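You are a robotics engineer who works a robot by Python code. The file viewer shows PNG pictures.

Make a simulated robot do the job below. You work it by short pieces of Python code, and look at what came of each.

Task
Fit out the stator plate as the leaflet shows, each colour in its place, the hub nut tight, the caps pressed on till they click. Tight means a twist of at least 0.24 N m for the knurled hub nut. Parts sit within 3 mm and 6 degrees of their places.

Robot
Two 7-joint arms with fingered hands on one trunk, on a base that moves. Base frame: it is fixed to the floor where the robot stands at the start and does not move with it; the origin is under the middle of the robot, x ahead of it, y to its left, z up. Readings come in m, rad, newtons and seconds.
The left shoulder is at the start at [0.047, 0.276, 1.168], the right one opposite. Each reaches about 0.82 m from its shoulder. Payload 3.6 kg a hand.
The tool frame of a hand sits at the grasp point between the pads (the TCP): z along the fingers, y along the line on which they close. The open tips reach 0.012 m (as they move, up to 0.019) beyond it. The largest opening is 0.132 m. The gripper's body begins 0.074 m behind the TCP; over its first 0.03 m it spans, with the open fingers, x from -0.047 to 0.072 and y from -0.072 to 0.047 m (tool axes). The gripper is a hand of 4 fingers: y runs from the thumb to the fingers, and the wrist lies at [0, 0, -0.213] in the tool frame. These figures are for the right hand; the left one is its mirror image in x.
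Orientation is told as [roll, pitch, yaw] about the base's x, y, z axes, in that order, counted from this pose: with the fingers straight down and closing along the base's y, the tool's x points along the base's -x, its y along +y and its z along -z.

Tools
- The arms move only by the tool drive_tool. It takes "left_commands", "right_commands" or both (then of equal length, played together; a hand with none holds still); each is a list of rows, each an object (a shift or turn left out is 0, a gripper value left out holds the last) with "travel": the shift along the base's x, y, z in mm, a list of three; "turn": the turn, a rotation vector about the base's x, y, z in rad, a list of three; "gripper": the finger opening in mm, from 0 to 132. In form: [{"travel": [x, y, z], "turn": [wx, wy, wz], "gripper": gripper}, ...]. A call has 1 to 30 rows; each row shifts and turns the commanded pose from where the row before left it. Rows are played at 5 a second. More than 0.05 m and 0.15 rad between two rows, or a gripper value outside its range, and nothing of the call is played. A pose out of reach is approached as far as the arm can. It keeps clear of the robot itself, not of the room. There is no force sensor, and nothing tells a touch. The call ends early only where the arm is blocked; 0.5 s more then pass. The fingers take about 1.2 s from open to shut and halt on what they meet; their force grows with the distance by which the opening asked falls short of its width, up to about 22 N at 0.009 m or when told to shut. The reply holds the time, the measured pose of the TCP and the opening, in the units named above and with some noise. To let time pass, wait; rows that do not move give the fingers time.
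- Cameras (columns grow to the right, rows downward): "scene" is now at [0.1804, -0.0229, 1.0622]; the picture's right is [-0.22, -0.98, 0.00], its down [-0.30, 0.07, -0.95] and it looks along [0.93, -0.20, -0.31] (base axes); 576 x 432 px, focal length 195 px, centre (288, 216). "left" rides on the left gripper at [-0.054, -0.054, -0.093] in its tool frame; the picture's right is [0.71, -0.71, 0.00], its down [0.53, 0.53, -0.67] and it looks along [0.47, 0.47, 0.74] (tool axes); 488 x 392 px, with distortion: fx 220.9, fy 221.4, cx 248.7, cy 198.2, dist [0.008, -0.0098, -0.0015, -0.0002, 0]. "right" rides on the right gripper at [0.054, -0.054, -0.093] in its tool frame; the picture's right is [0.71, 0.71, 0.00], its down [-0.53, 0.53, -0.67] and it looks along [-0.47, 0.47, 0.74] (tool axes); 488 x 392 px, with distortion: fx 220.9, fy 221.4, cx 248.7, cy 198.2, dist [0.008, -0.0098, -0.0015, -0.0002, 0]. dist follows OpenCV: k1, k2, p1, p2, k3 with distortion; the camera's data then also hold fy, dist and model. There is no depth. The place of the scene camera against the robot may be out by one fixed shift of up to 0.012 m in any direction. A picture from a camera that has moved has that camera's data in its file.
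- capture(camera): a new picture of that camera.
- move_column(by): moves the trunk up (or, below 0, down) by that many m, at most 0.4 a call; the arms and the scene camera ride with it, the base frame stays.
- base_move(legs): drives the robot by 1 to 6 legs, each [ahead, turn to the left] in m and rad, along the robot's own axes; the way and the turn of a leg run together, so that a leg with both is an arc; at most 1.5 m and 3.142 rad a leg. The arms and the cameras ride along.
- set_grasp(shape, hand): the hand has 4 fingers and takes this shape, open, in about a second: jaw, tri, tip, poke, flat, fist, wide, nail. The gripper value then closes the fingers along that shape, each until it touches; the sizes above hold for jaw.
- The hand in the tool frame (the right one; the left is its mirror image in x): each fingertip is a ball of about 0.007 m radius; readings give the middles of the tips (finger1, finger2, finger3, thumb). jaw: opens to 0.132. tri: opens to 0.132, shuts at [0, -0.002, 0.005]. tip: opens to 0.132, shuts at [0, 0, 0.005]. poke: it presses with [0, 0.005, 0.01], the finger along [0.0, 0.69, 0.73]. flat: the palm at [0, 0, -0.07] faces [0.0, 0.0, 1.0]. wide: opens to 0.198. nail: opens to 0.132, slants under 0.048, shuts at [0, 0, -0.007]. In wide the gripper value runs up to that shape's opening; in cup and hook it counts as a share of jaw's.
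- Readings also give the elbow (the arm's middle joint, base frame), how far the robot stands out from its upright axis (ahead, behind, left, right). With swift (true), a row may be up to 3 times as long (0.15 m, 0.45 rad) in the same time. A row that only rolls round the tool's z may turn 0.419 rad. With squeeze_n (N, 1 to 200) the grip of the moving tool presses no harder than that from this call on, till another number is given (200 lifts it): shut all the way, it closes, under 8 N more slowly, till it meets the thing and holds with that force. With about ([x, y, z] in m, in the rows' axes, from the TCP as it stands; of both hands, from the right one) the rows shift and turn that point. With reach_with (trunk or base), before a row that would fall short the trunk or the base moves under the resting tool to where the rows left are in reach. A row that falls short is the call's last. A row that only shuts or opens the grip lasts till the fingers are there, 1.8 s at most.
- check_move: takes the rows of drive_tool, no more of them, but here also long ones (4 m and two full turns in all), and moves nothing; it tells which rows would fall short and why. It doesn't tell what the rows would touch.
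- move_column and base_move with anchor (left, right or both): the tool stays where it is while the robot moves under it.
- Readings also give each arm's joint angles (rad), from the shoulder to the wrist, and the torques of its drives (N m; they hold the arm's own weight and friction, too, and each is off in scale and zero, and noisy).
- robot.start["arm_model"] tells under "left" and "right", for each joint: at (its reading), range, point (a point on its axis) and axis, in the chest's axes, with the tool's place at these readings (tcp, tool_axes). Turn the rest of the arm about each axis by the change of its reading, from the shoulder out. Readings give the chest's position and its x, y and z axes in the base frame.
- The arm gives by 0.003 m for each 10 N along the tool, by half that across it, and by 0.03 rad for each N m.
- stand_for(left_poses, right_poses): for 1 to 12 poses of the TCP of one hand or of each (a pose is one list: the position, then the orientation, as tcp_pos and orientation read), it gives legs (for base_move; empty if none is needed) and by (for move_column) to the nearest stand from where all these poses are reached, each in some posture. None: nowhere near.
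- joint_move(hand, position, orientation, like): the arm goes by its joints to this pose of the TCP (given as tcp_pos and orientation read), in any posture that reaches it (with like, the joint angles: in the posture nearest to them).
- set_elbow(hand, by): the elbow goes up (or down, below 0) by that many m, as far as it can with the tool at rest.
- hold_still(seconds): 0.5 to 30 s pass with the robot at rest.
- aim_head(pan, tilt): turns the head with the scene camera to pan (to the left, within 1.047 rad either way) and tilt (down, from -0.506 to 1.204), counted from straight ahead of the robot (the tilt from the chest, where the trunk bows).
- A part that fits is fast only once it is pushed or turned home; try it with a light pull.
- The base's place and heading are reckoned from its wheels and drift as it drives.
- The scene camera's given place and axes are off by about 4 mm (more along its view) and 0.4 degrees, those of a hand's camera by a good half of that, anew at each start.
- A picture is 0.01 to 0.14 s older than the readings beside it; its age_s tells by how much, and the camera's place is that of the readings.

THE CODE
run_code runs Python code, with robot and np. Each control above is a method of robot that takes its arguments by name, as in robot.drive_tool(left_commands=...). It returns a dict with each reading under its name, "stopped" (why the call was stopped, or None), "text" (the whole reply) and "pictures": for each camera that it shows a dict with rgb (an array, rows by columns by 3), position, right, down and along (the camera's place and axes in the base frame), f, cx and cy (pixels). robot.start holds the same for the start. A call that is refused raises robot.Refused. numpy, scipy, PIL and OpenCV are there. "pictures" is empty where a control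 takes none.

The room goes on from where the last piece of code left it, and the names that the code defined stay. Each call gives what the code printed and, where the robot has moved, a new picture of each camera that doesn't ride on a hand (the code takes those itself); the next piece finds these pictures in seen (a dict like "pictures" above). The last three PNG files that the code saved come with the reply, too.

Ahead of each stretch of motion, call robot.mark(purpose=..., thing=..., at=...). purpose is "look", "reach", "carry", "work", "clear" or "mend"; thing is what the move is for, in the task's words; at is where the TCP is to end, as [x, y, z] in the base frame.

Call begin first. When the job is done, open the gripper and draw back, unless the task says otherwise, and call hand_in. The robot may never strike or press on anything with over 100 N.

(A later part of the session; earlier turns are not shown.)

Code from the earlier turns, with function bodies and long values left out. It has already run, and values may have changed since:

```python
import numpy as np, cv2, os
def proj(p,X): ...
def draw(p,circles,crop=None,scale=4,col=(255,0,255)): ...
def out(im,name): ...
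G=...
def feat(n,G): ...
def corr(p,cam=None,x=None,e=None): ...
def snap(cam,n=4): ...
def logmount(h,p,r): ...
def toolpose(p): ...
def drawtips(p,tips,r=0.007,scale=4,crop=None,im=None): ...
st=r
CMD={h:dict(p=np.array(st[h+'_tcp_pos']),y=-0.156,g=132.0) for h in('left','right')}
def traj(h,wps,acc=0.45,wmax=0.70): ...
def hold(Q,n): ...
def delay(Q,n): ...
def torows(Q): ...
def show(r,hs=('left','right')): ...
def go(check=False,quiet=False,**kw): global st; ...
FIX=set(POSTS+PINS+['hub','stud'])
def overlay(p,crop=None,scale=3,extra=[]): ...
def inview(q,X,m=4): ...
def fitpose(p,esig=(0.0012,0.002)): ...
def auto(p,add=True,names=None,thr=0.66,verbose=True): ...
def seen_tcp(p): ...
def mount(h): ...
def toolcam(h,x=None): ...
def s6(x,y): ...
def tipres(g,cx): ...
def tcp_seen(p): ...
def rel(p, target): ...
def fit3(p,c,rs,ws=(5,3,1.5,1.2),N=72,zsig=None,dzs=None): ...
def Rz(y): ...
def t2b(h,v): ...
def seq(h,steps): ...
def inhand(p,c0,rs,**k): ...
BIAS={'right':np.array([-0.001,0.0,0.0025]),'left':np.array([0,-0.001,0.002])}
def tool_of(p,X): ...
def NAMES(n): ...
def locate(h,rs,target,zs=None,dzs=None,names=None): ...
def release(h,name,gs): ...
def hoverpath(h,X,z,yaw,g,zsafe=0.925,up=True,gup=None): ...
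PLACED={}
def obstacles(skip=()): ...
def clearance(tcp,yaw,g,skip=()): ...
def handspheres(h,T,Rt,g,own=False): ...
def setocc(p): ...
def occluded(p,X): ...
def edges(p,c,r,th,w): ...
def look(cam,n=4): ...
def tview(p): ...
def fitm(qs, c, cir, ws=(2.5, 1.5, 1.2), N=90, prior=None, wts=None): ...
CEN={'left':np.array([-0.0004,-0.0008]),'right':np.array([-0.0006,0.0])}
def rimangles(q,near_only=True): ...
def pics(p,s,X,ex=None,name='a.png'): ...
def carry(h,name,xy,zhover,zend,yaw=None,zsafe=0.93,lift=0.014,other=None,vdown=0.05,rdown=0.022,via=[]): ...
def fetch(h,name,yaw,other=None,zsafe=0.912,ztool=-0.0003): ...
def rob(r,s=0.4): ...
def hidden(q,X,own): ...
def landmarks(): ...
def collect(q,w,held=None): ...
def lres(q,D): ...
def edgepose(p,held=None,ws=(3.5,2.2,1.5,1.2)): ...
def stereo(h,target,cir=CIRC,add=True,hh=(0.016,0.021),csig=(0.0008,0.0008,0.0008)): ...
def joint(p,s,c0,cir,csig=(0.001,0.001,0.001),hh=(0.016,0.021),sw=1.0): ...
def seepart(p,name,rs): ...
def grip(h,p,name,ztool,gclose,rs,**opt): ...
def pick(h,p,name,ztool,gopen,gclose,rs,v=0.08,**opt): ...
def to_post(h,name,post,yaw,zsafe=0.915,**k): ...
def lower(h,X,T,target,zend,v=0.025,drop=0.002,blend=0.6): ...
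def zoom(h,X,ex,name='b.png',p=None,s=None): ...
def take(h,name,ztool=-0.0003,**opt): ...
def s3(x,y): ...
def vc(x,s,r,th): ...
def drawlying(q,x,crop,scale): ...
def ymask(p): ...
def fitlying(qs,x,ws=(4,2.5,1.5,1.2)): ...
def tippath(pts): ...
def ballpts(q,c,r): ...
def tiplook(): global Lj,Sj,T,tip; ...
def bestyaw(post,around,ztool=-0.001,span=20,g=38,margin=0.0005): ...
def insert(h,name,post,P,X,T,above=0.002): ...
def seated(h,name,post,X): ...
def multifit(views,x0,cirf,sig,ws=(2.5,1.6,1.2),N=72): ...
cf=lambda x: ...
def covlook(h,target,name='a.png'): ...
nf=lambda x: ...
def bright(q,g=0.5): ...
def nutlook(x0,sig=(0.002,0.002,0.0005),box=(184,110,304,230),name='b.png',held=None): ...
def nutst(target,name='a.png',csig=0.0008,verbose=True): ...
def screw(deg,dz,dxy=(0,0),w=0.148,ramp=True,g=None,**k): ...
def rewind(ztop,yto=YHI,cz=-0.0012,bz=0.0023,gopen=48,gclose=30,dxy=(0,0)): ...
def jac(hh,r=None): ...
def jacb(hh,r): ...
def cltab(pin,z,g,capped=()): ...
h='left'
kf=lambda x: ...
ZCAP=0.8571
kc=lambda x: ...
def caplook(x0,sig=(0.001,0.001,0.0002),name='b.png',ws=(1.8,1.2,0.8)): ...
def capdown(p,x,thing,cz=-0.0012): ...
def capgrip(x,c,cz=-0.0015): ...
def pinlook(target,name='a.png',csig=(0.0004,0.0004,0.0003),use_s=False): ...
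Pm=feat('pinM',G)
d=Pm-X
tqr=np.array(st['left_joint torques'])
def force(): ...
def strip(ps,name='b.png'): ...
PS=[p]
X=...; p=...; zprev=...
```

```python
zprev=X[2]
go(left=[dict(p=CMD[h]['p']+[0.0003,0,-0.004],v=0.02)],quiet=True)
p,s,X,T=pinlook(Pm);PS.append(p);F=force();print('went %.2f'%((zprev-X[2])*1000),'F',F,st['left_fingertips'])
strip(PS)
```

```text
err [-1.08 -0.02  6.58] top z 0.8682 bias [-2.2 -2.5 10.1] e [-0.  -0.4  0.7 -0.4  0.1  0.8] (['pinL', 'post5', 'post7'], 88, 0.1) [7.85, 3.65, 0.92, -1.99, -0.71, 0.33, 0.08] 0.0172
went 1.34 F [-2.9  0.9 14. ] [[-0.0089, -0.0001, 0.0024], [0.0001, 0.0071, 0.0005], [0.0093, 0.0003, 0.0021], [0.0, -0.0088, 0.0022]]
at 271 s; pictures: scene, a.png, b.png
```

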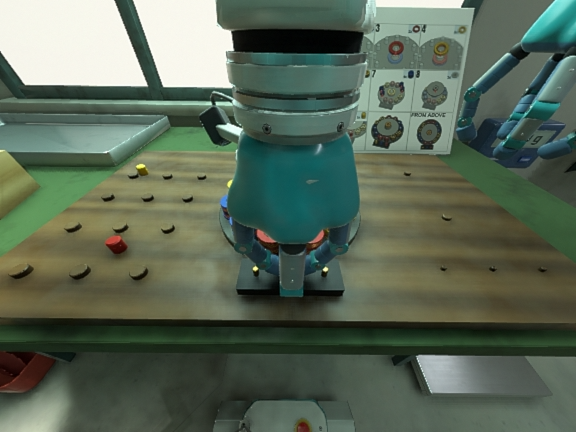

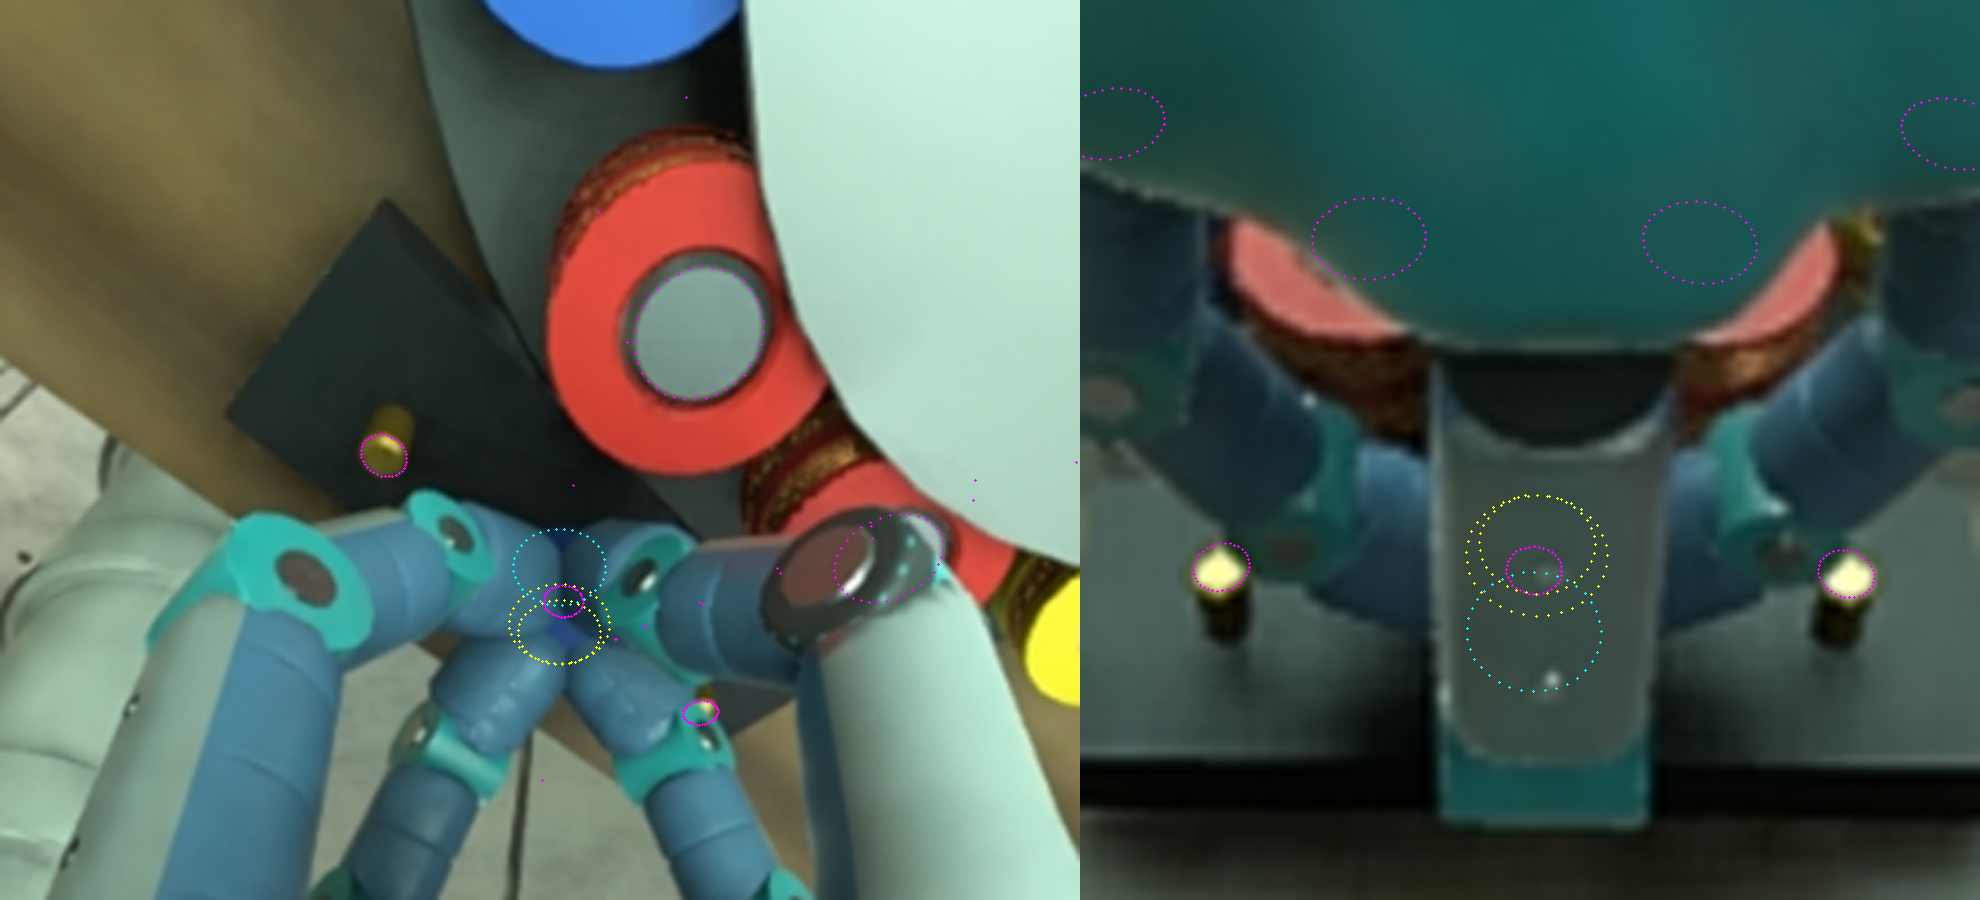

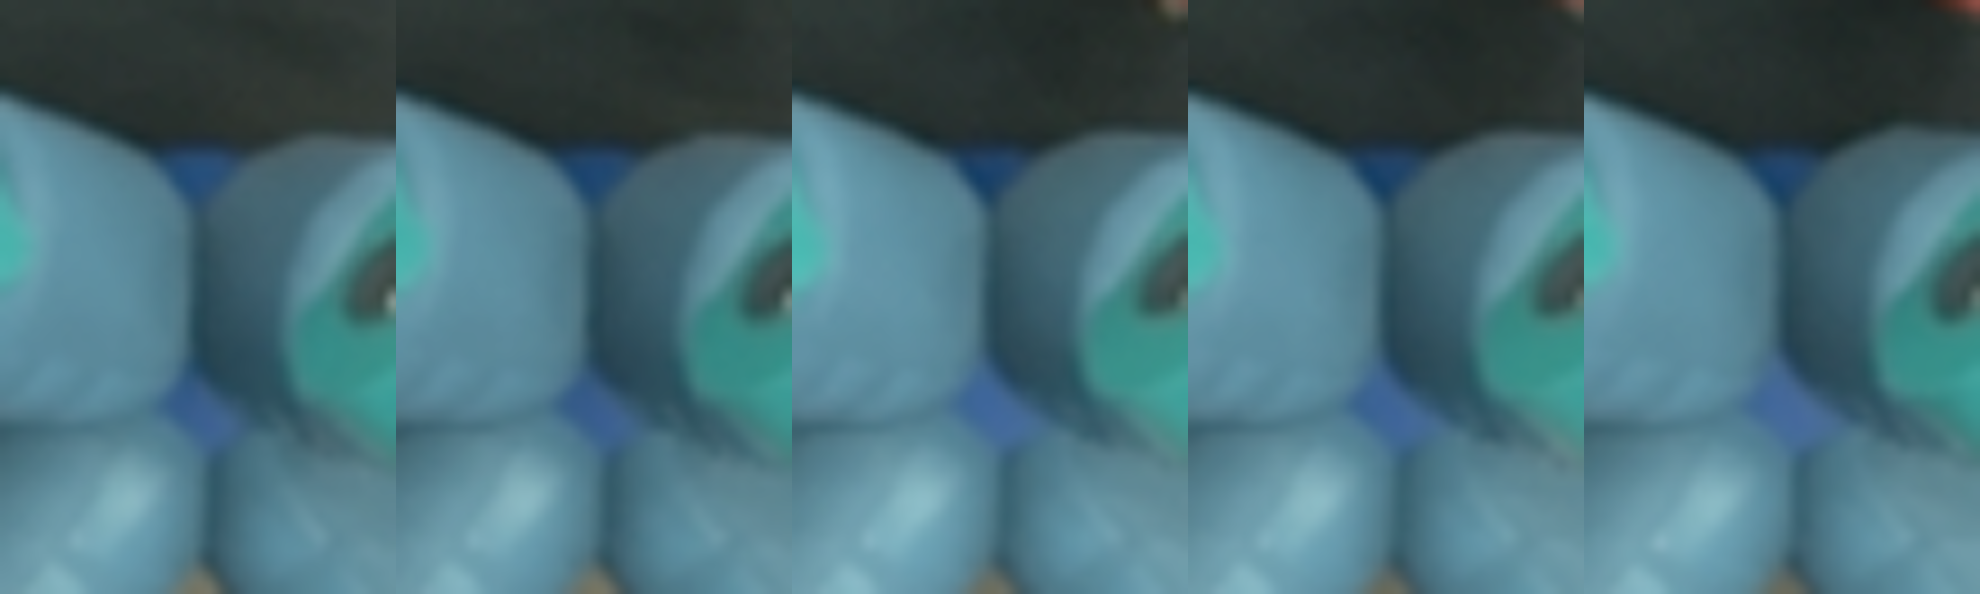

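```python
zprev=X[2]
go(left=[dict(p=CMD[h]['p']+[0,0,-0.0035],v=0.02)],quiet=True)
p,s,X,T=pinlook(Pm);PS.append(p);F=force();print('went %.2f'%((zprev-X[2])*1000),'F',F,st['left_fingertips'],st['left_tcp_pos'])
strip(PS)
```

```text
err [-1.08 -0.11  6.34] top z 0.8679 bias [-2.2 -2.6 13.3] e [-0.  -0.4  0.6 -0.4  0.   0.8] (['pinL', 'post5', 'post7'], 85, 0.1) [5.54, 2.85, -1.77, -2.73, -1.0, -0.04, 0.09] 0.0174
went 0.24 F [-2.9  3.2 24.9] [[-0.0089, -0.0001, 0.0024], [0.0001, 0.0071, 0.0005], [0.0093, 0.0003, 0.0021], [0.0, -0.0088, 0.0022]] [0.5409, -0.0646, 0.8673]
at 272 s; pictures: scene, a.png, b.png
```

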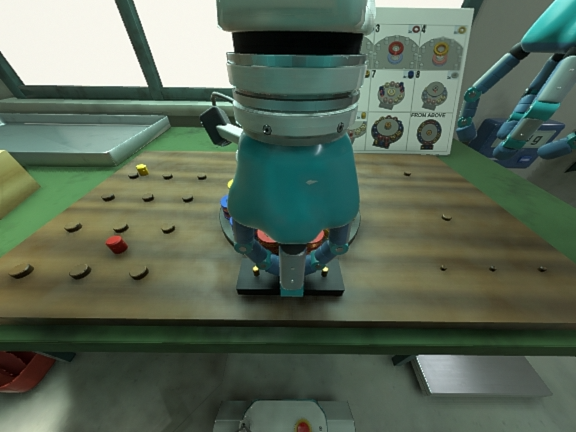

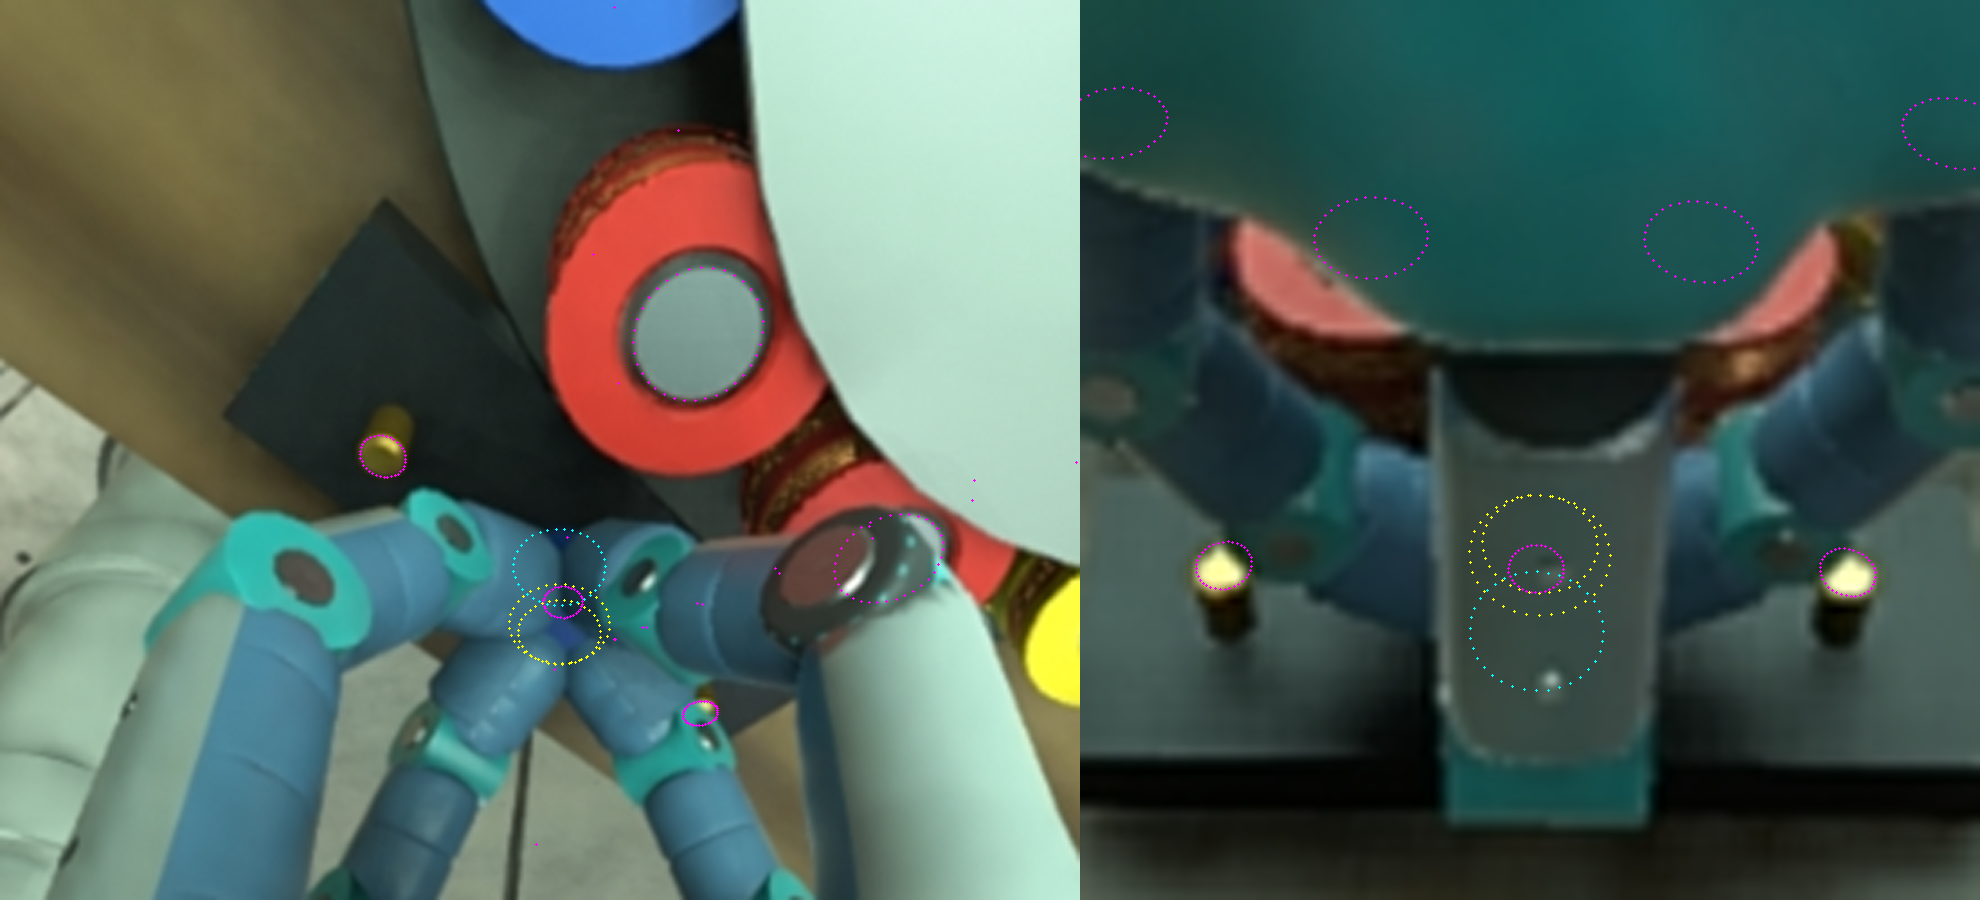

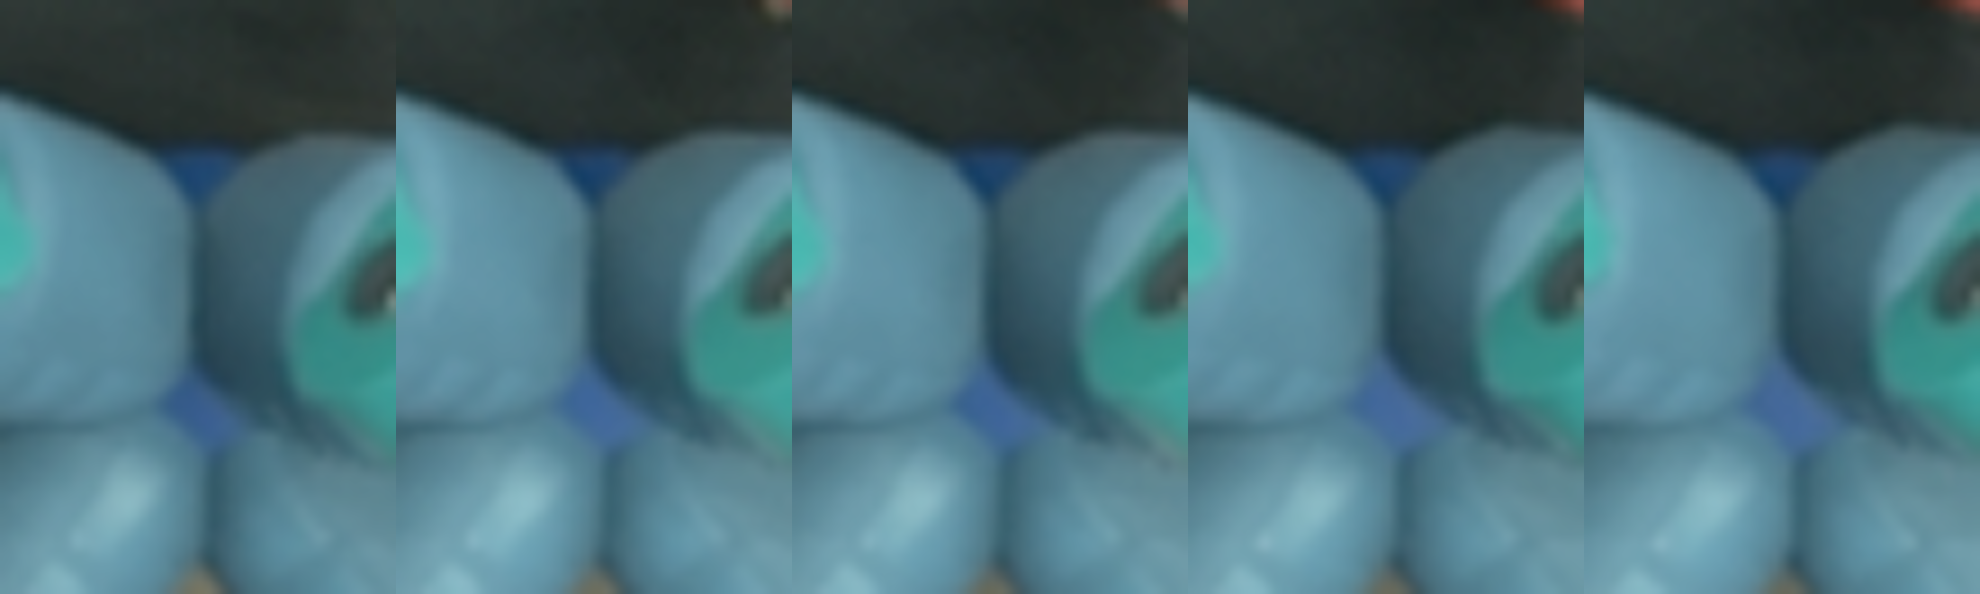

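```python
zprev=X[2]
go(left=[dict(p=CMD[h]['p']+[-0.0005,0,0.0113],v=0.03)],quiet=True)
p,s,X,T=pinlook(Pm);PS.append(p);F=force();print('rose %.2f'%((X[2]-zprev)*1000),'F',F,st['left_fingertips'],st['left_tcp_pos'])
strip(PS)
```

```text
err [-0.88 -0.17  6.89] top z 0.8685 bias [-1.5 -2.7  2.6] e [-0.3 -0.6 -0.3 -0.3 -0.1  0.6] (['pinL', 'post5', 'post7', 'post8'], 92, 0.1) [11.87, 4.68, 4.98, 0.28, -0.2, 0.77, 0.16] 0.0167
rose 0.55 F [-2.  -2.6 -4.1] [[-0.0089, -0.0001, 0.0024], [0.0001, 0.0071, 0.0005], [0.0093, 0.0003, 0.0021], [0.0, -0.0088, 0.0022]] [0.5411, -0.0646, 0.8678]
at 272 s; pictures: scene, a.png, b.png
```

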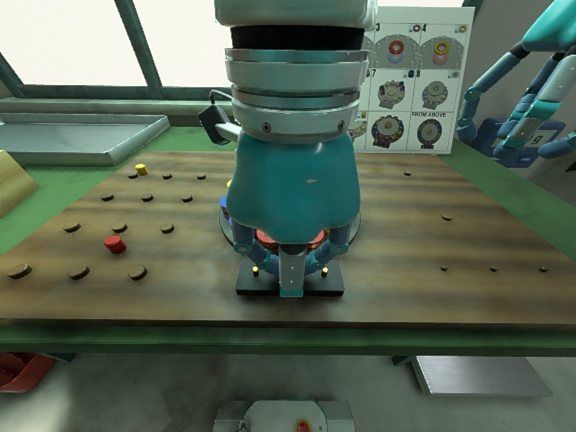

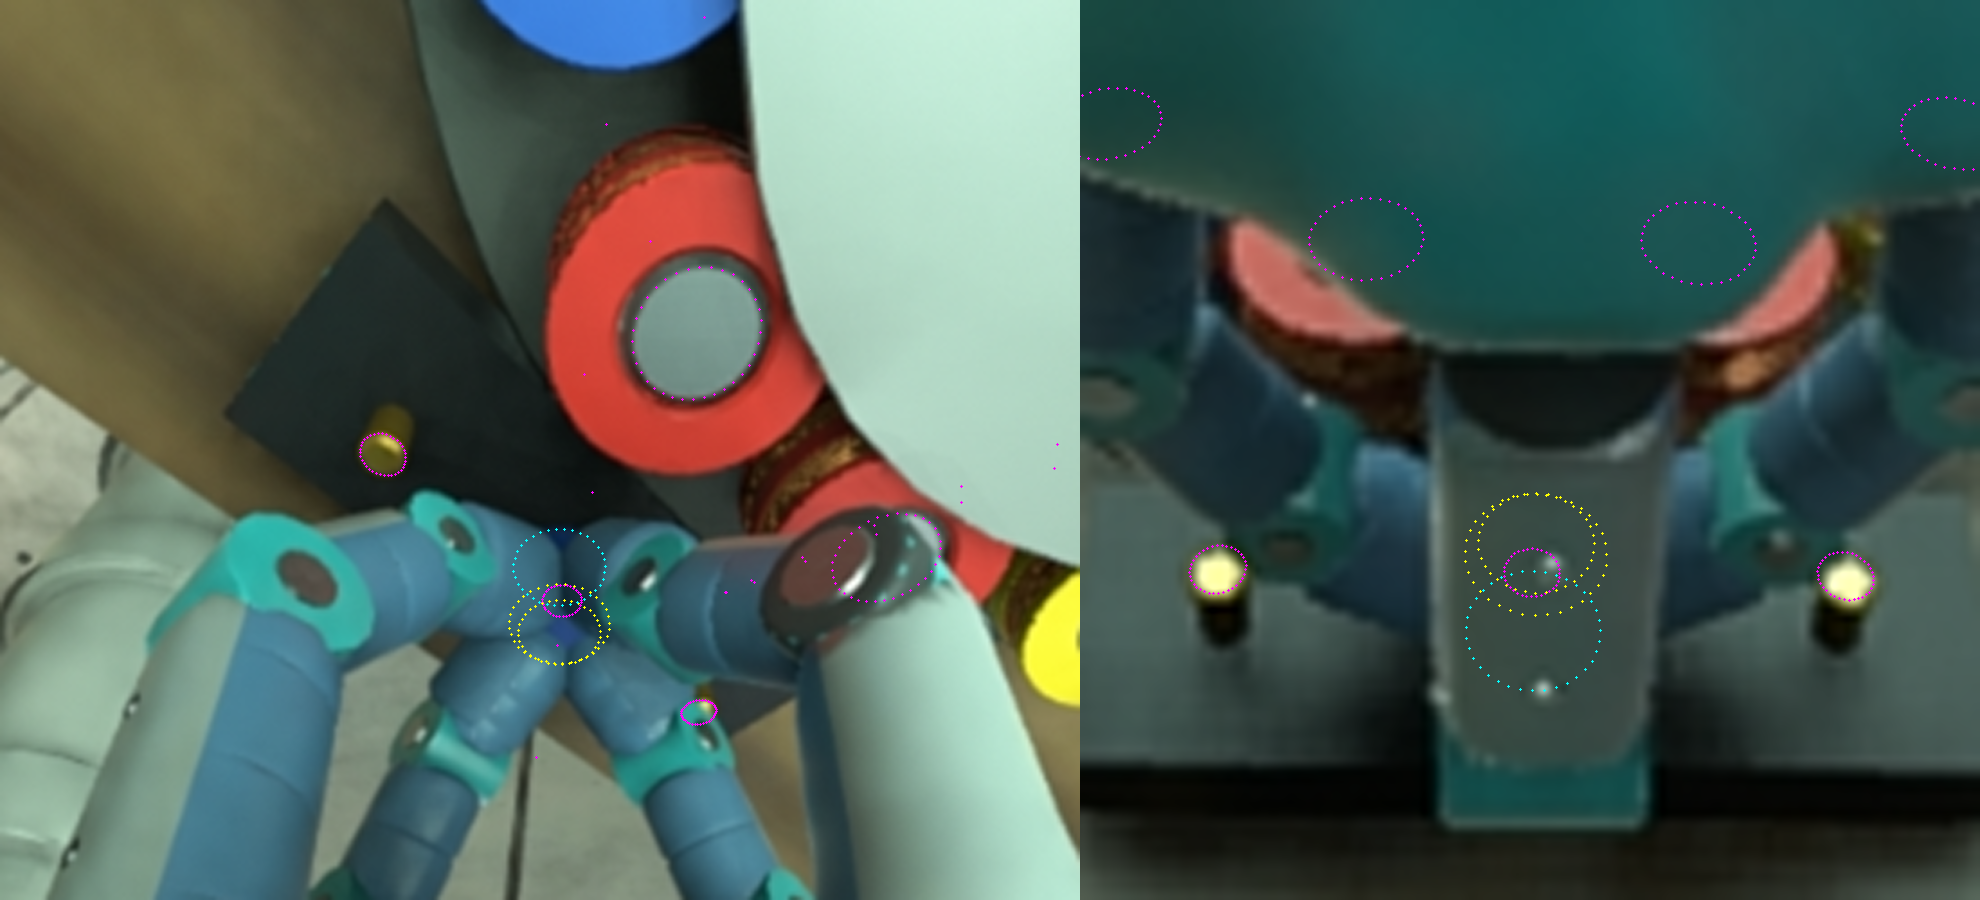

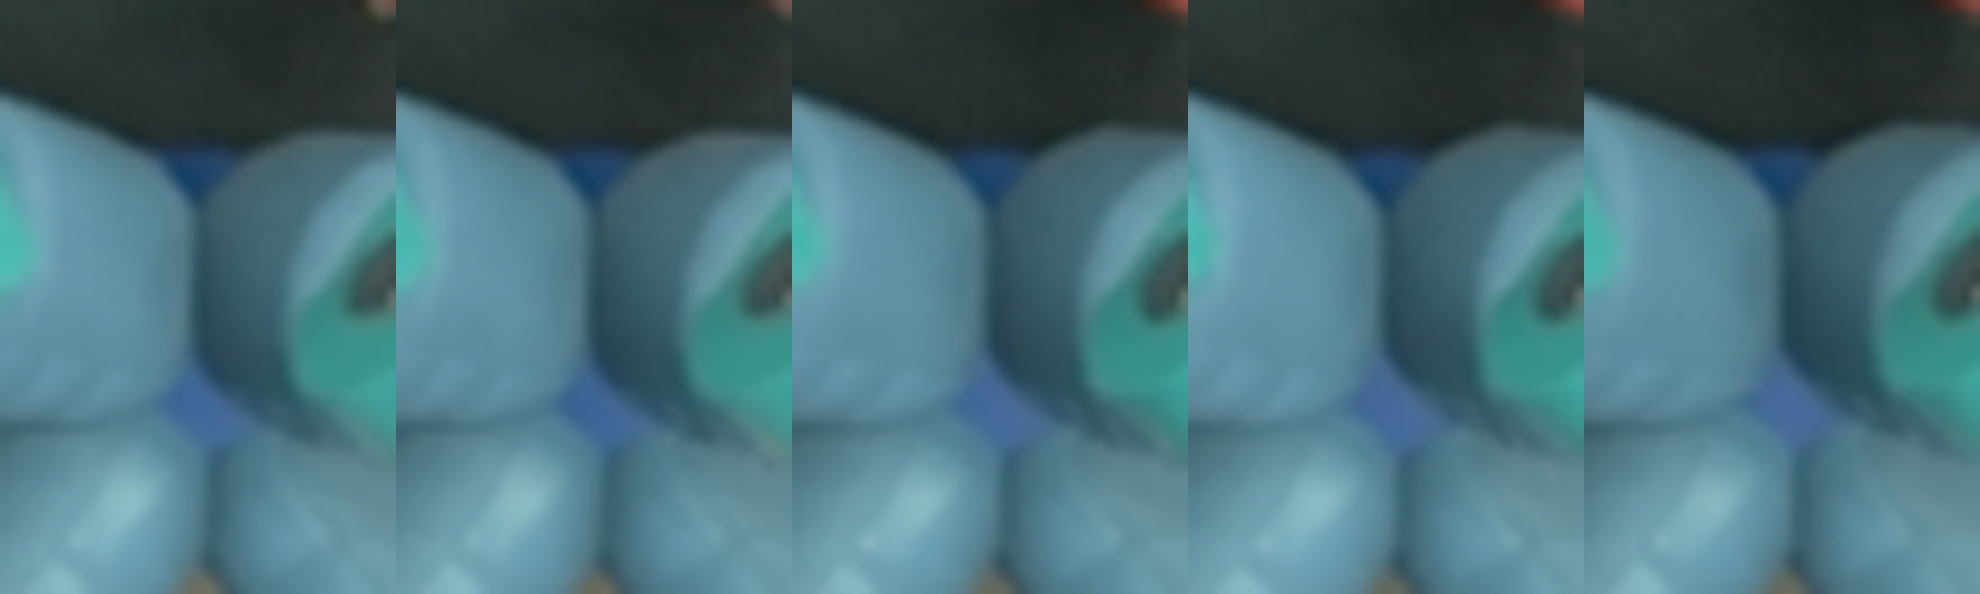

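```python
def capoff(name,pin):
    robot.mark(purpose='clear',thing=NAMES(name),at=[float(v) for v in CMD[h]['p']+BIAS[h]+[0,0,0.005]])
    go(left=seq(h,[dict(g=17),dict(g=22,d=[0,0,0.001]),dict(g=27,d=[0,0,0.003])]),quiet=True)
    p=look(h);Xg=feat(pin,G)*[1,1,0]+[0,0,0.8686];edgepose(p,(Xg,0.009,0.017));q=corr(p,e=p['e'])
    x,sd,info=multifit([q],Xg,kc,np.array([0.0003,0.0003,0.002]),ws=(1.8,1.2,0.8));print('cap on pin: top',np.round(x,4),'off',np.round((x-Xg)*1000,2),info,st['left_opening'],force())
    v=proj(q,x).astype(int);out(draw(bright(q,0.7),[(C,r) for C,r,m in kc(x)],(v[0]-50,v[1]-55,v[0]+50,v[1]+35),9),'b.png')
    PLACED[pin]=name;FIX.discard(pin);return x
xB=capoff('capB','pinM')
```

```text
cap on pin: top [ 0.5411 -0.0646  0.8697] off [-0.07  0.09  1.13] [(0, 0, 66, 0.11), (0, 1, 64, 0.19), (0, 2, 28, 0.1)] 0.0271 [0.4 0.2 0.3]
at 274 s; pictures: scene, b.png
```

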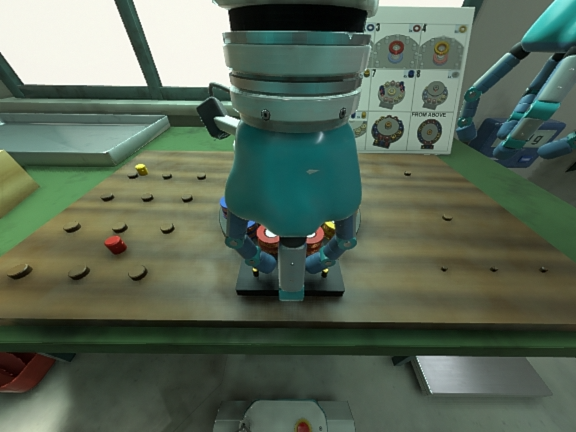

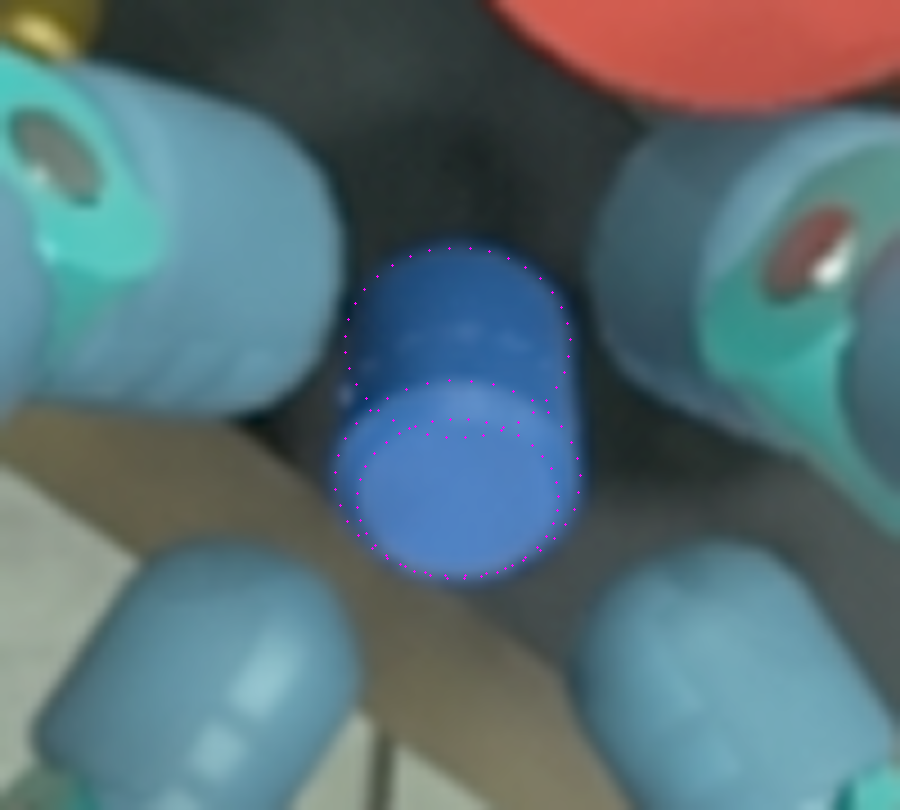

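```python
Lm=look(h);edgepose(Lm,(xB,0.009,0.017))
Xr=feat('capR',G)*[1,1,0]+[0,0,ZCAP]
robot.mark(purpose='reach',thing='red cap',at=[float(v) for v in Xr])
Wl=hoverpath(h,Xr,Xr[2]+0.026,np.radians(58),30,zsafe=0.898);Wl[0]['r']=0.012;Wl[1]['r']=0.02
go(left=hold(traj(h,Wl),1))
p,s,x,c=caplook(Xr)
qS=corr(s,e=s['e'])
xs,sd,info=multifit([qS,corr(Lm,e=Lm['e'])],xB,kc,np.array([0.001,0.001,0.002]),ws=(1.5,1.0,0.8));print('blue cap, two views',xs,sd*1000,info)
out(draw(bright(qS,0.7),[(C,r) for C,r,m in kc(xs)],(230,245,350,305),16),'a.png')
```

```text
left t 276.2 tcp [0.6102, 0.1287, 0.8836] d [-1.6 -1.3  3.3] ori [0.002, 0.0, 1.014] cmdyaw 1.012 open 0.0303 q [1.279, 1.051, -1.372, 2.349, -1.752, 1.419, 1.171]
cap [0.6107 0.1289 0.8571] tool [-0.04 -0.43 26.34] bias [-1.3 -1.   3.1] [(0, 0, 49, 0.18), (0, 1, 65, 0.16), (0, 2, 29, 0.08)] e [ 0.8 -0.  -0.2 -0.2  0.1  0.5]
blue cap, two views [ 0.5409 -0.0647  0.8694] [0.0481 0.0503 0.0757] [(0, 0, 67, 0.2), (0, 1, 66, 0.2), (0, 2, 29, 0.2), (1, 0, 63, 0.11), (1, 1, 63, 0.11), (1, 2, 28, 0.21)]
at 276 s; pictures: scene, b.png, a.png
```

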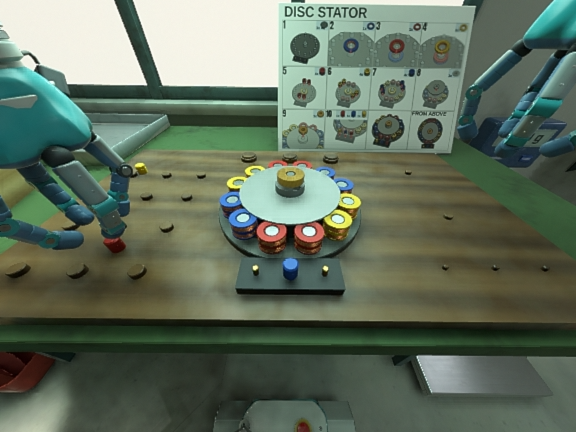

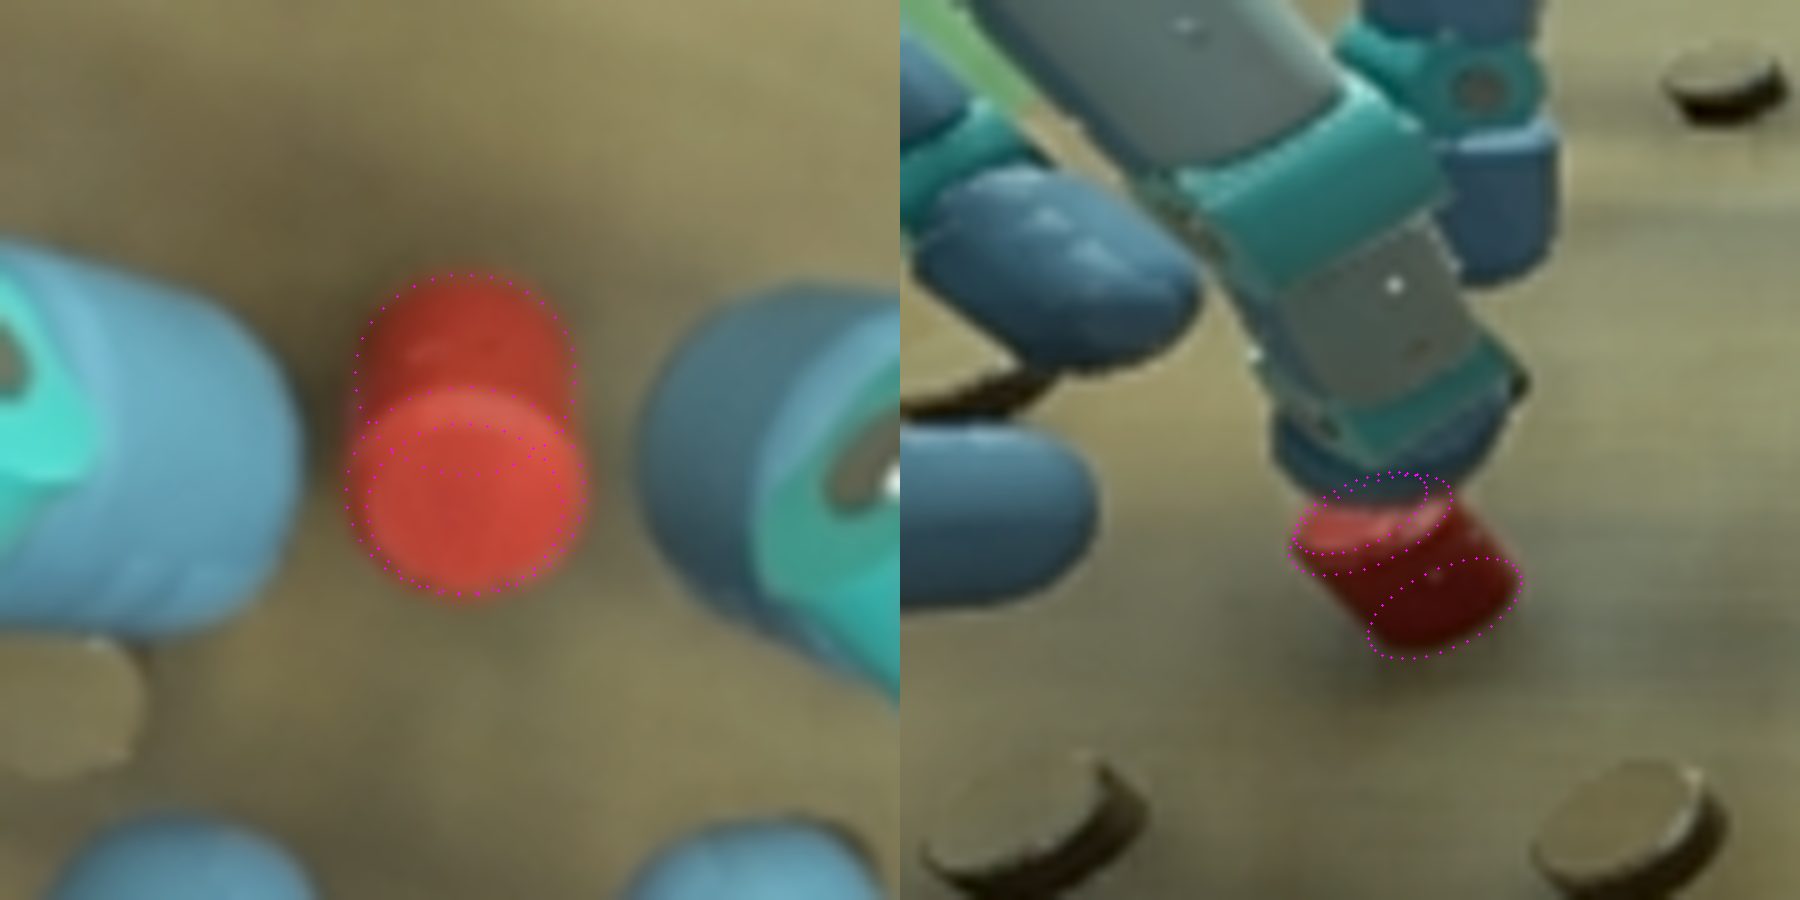

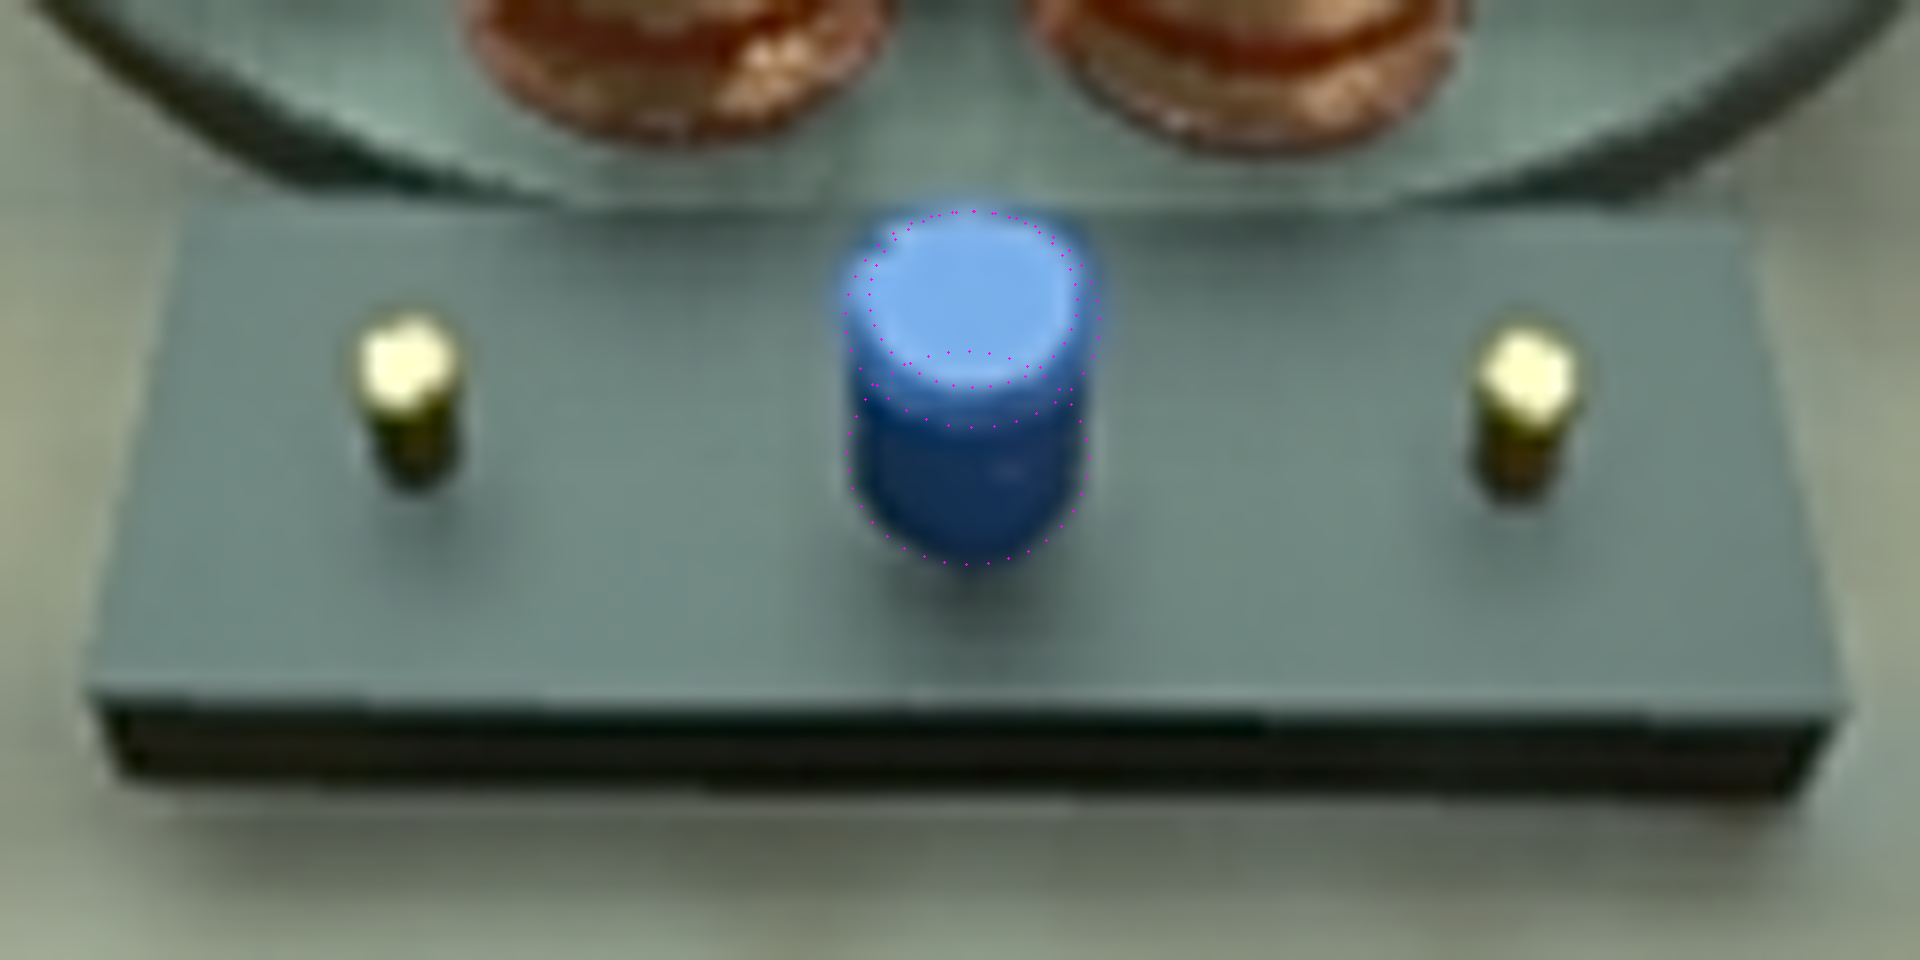

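```python
out(np.hstack([draw(qS,[],(325,108,372,152),20),draw(qS,[],(408,108,455,152),20)]),'a.png')
capdown(p,x,'red cap',cz=-0.0016)
p,s,x,c=caplook(x,name='c.png')
assert np.linalg.norm(c[:2]-CEN[h])<0.003 and abs(c[2]+0.0016)<0.0028
p,s,x,c=capgrip(x,c,cz=-0.0016)
```

```text
left t 277.3 tcp [0.6094, 0.1297, 0.8556] d [-1.5 -0.5  3. ] ori [0.004, 0.0, 1.014] cmdyaw 1.012 open 0.0242 q [1.223, 1.021, -1.41, 2.323, -1.838, 1.396, 1.171]
cap [0.6108 0.1283 0.8571] tool [-0.6  -1.17 -2.07] bias [-1.4 -1.7  2.4] [(0, 0, 59, 0.11), (0, 1, 69, 0.21), (0, 2, 18, 0.16)] e [-0.1  0.6  0.6 -0.3  0.1 -0. ]
left t 278.9 tcp [0.6092, 0.1298, 0.8551] d [-1.7 -0.4  2.5] ori [0.002, 0.0, 1.014] cmdyaw 1.012 open 0.0168 q [1.222, 1.021, -1.412, 2.323, -1.841, 1.396, 1.173]
cap [0.6102 0.1277 0.8571] tool [-0.08 -1.03 -2.62] bias [-1.6 -1.9  1.9] [(0, 0, 47, 0.25), (0, 1, 31, 0.32), (0, 2, 7, 0.58)] e [-0.3  0.3  0.5 -0.1  0.1  0.1]
[[-0.0109, -0.0002, 0.0025], [0.0, 0.0098, 0.0027], [0.0107, 0.0001, 0.0022], [0.0008, -0.0114, 0.0034]] [9.72, 4.25, 4.13, 0.31, -0.02, 0.16, 0.12]
at 279 s; pictures: scene, a.png, c.png, b.png
```

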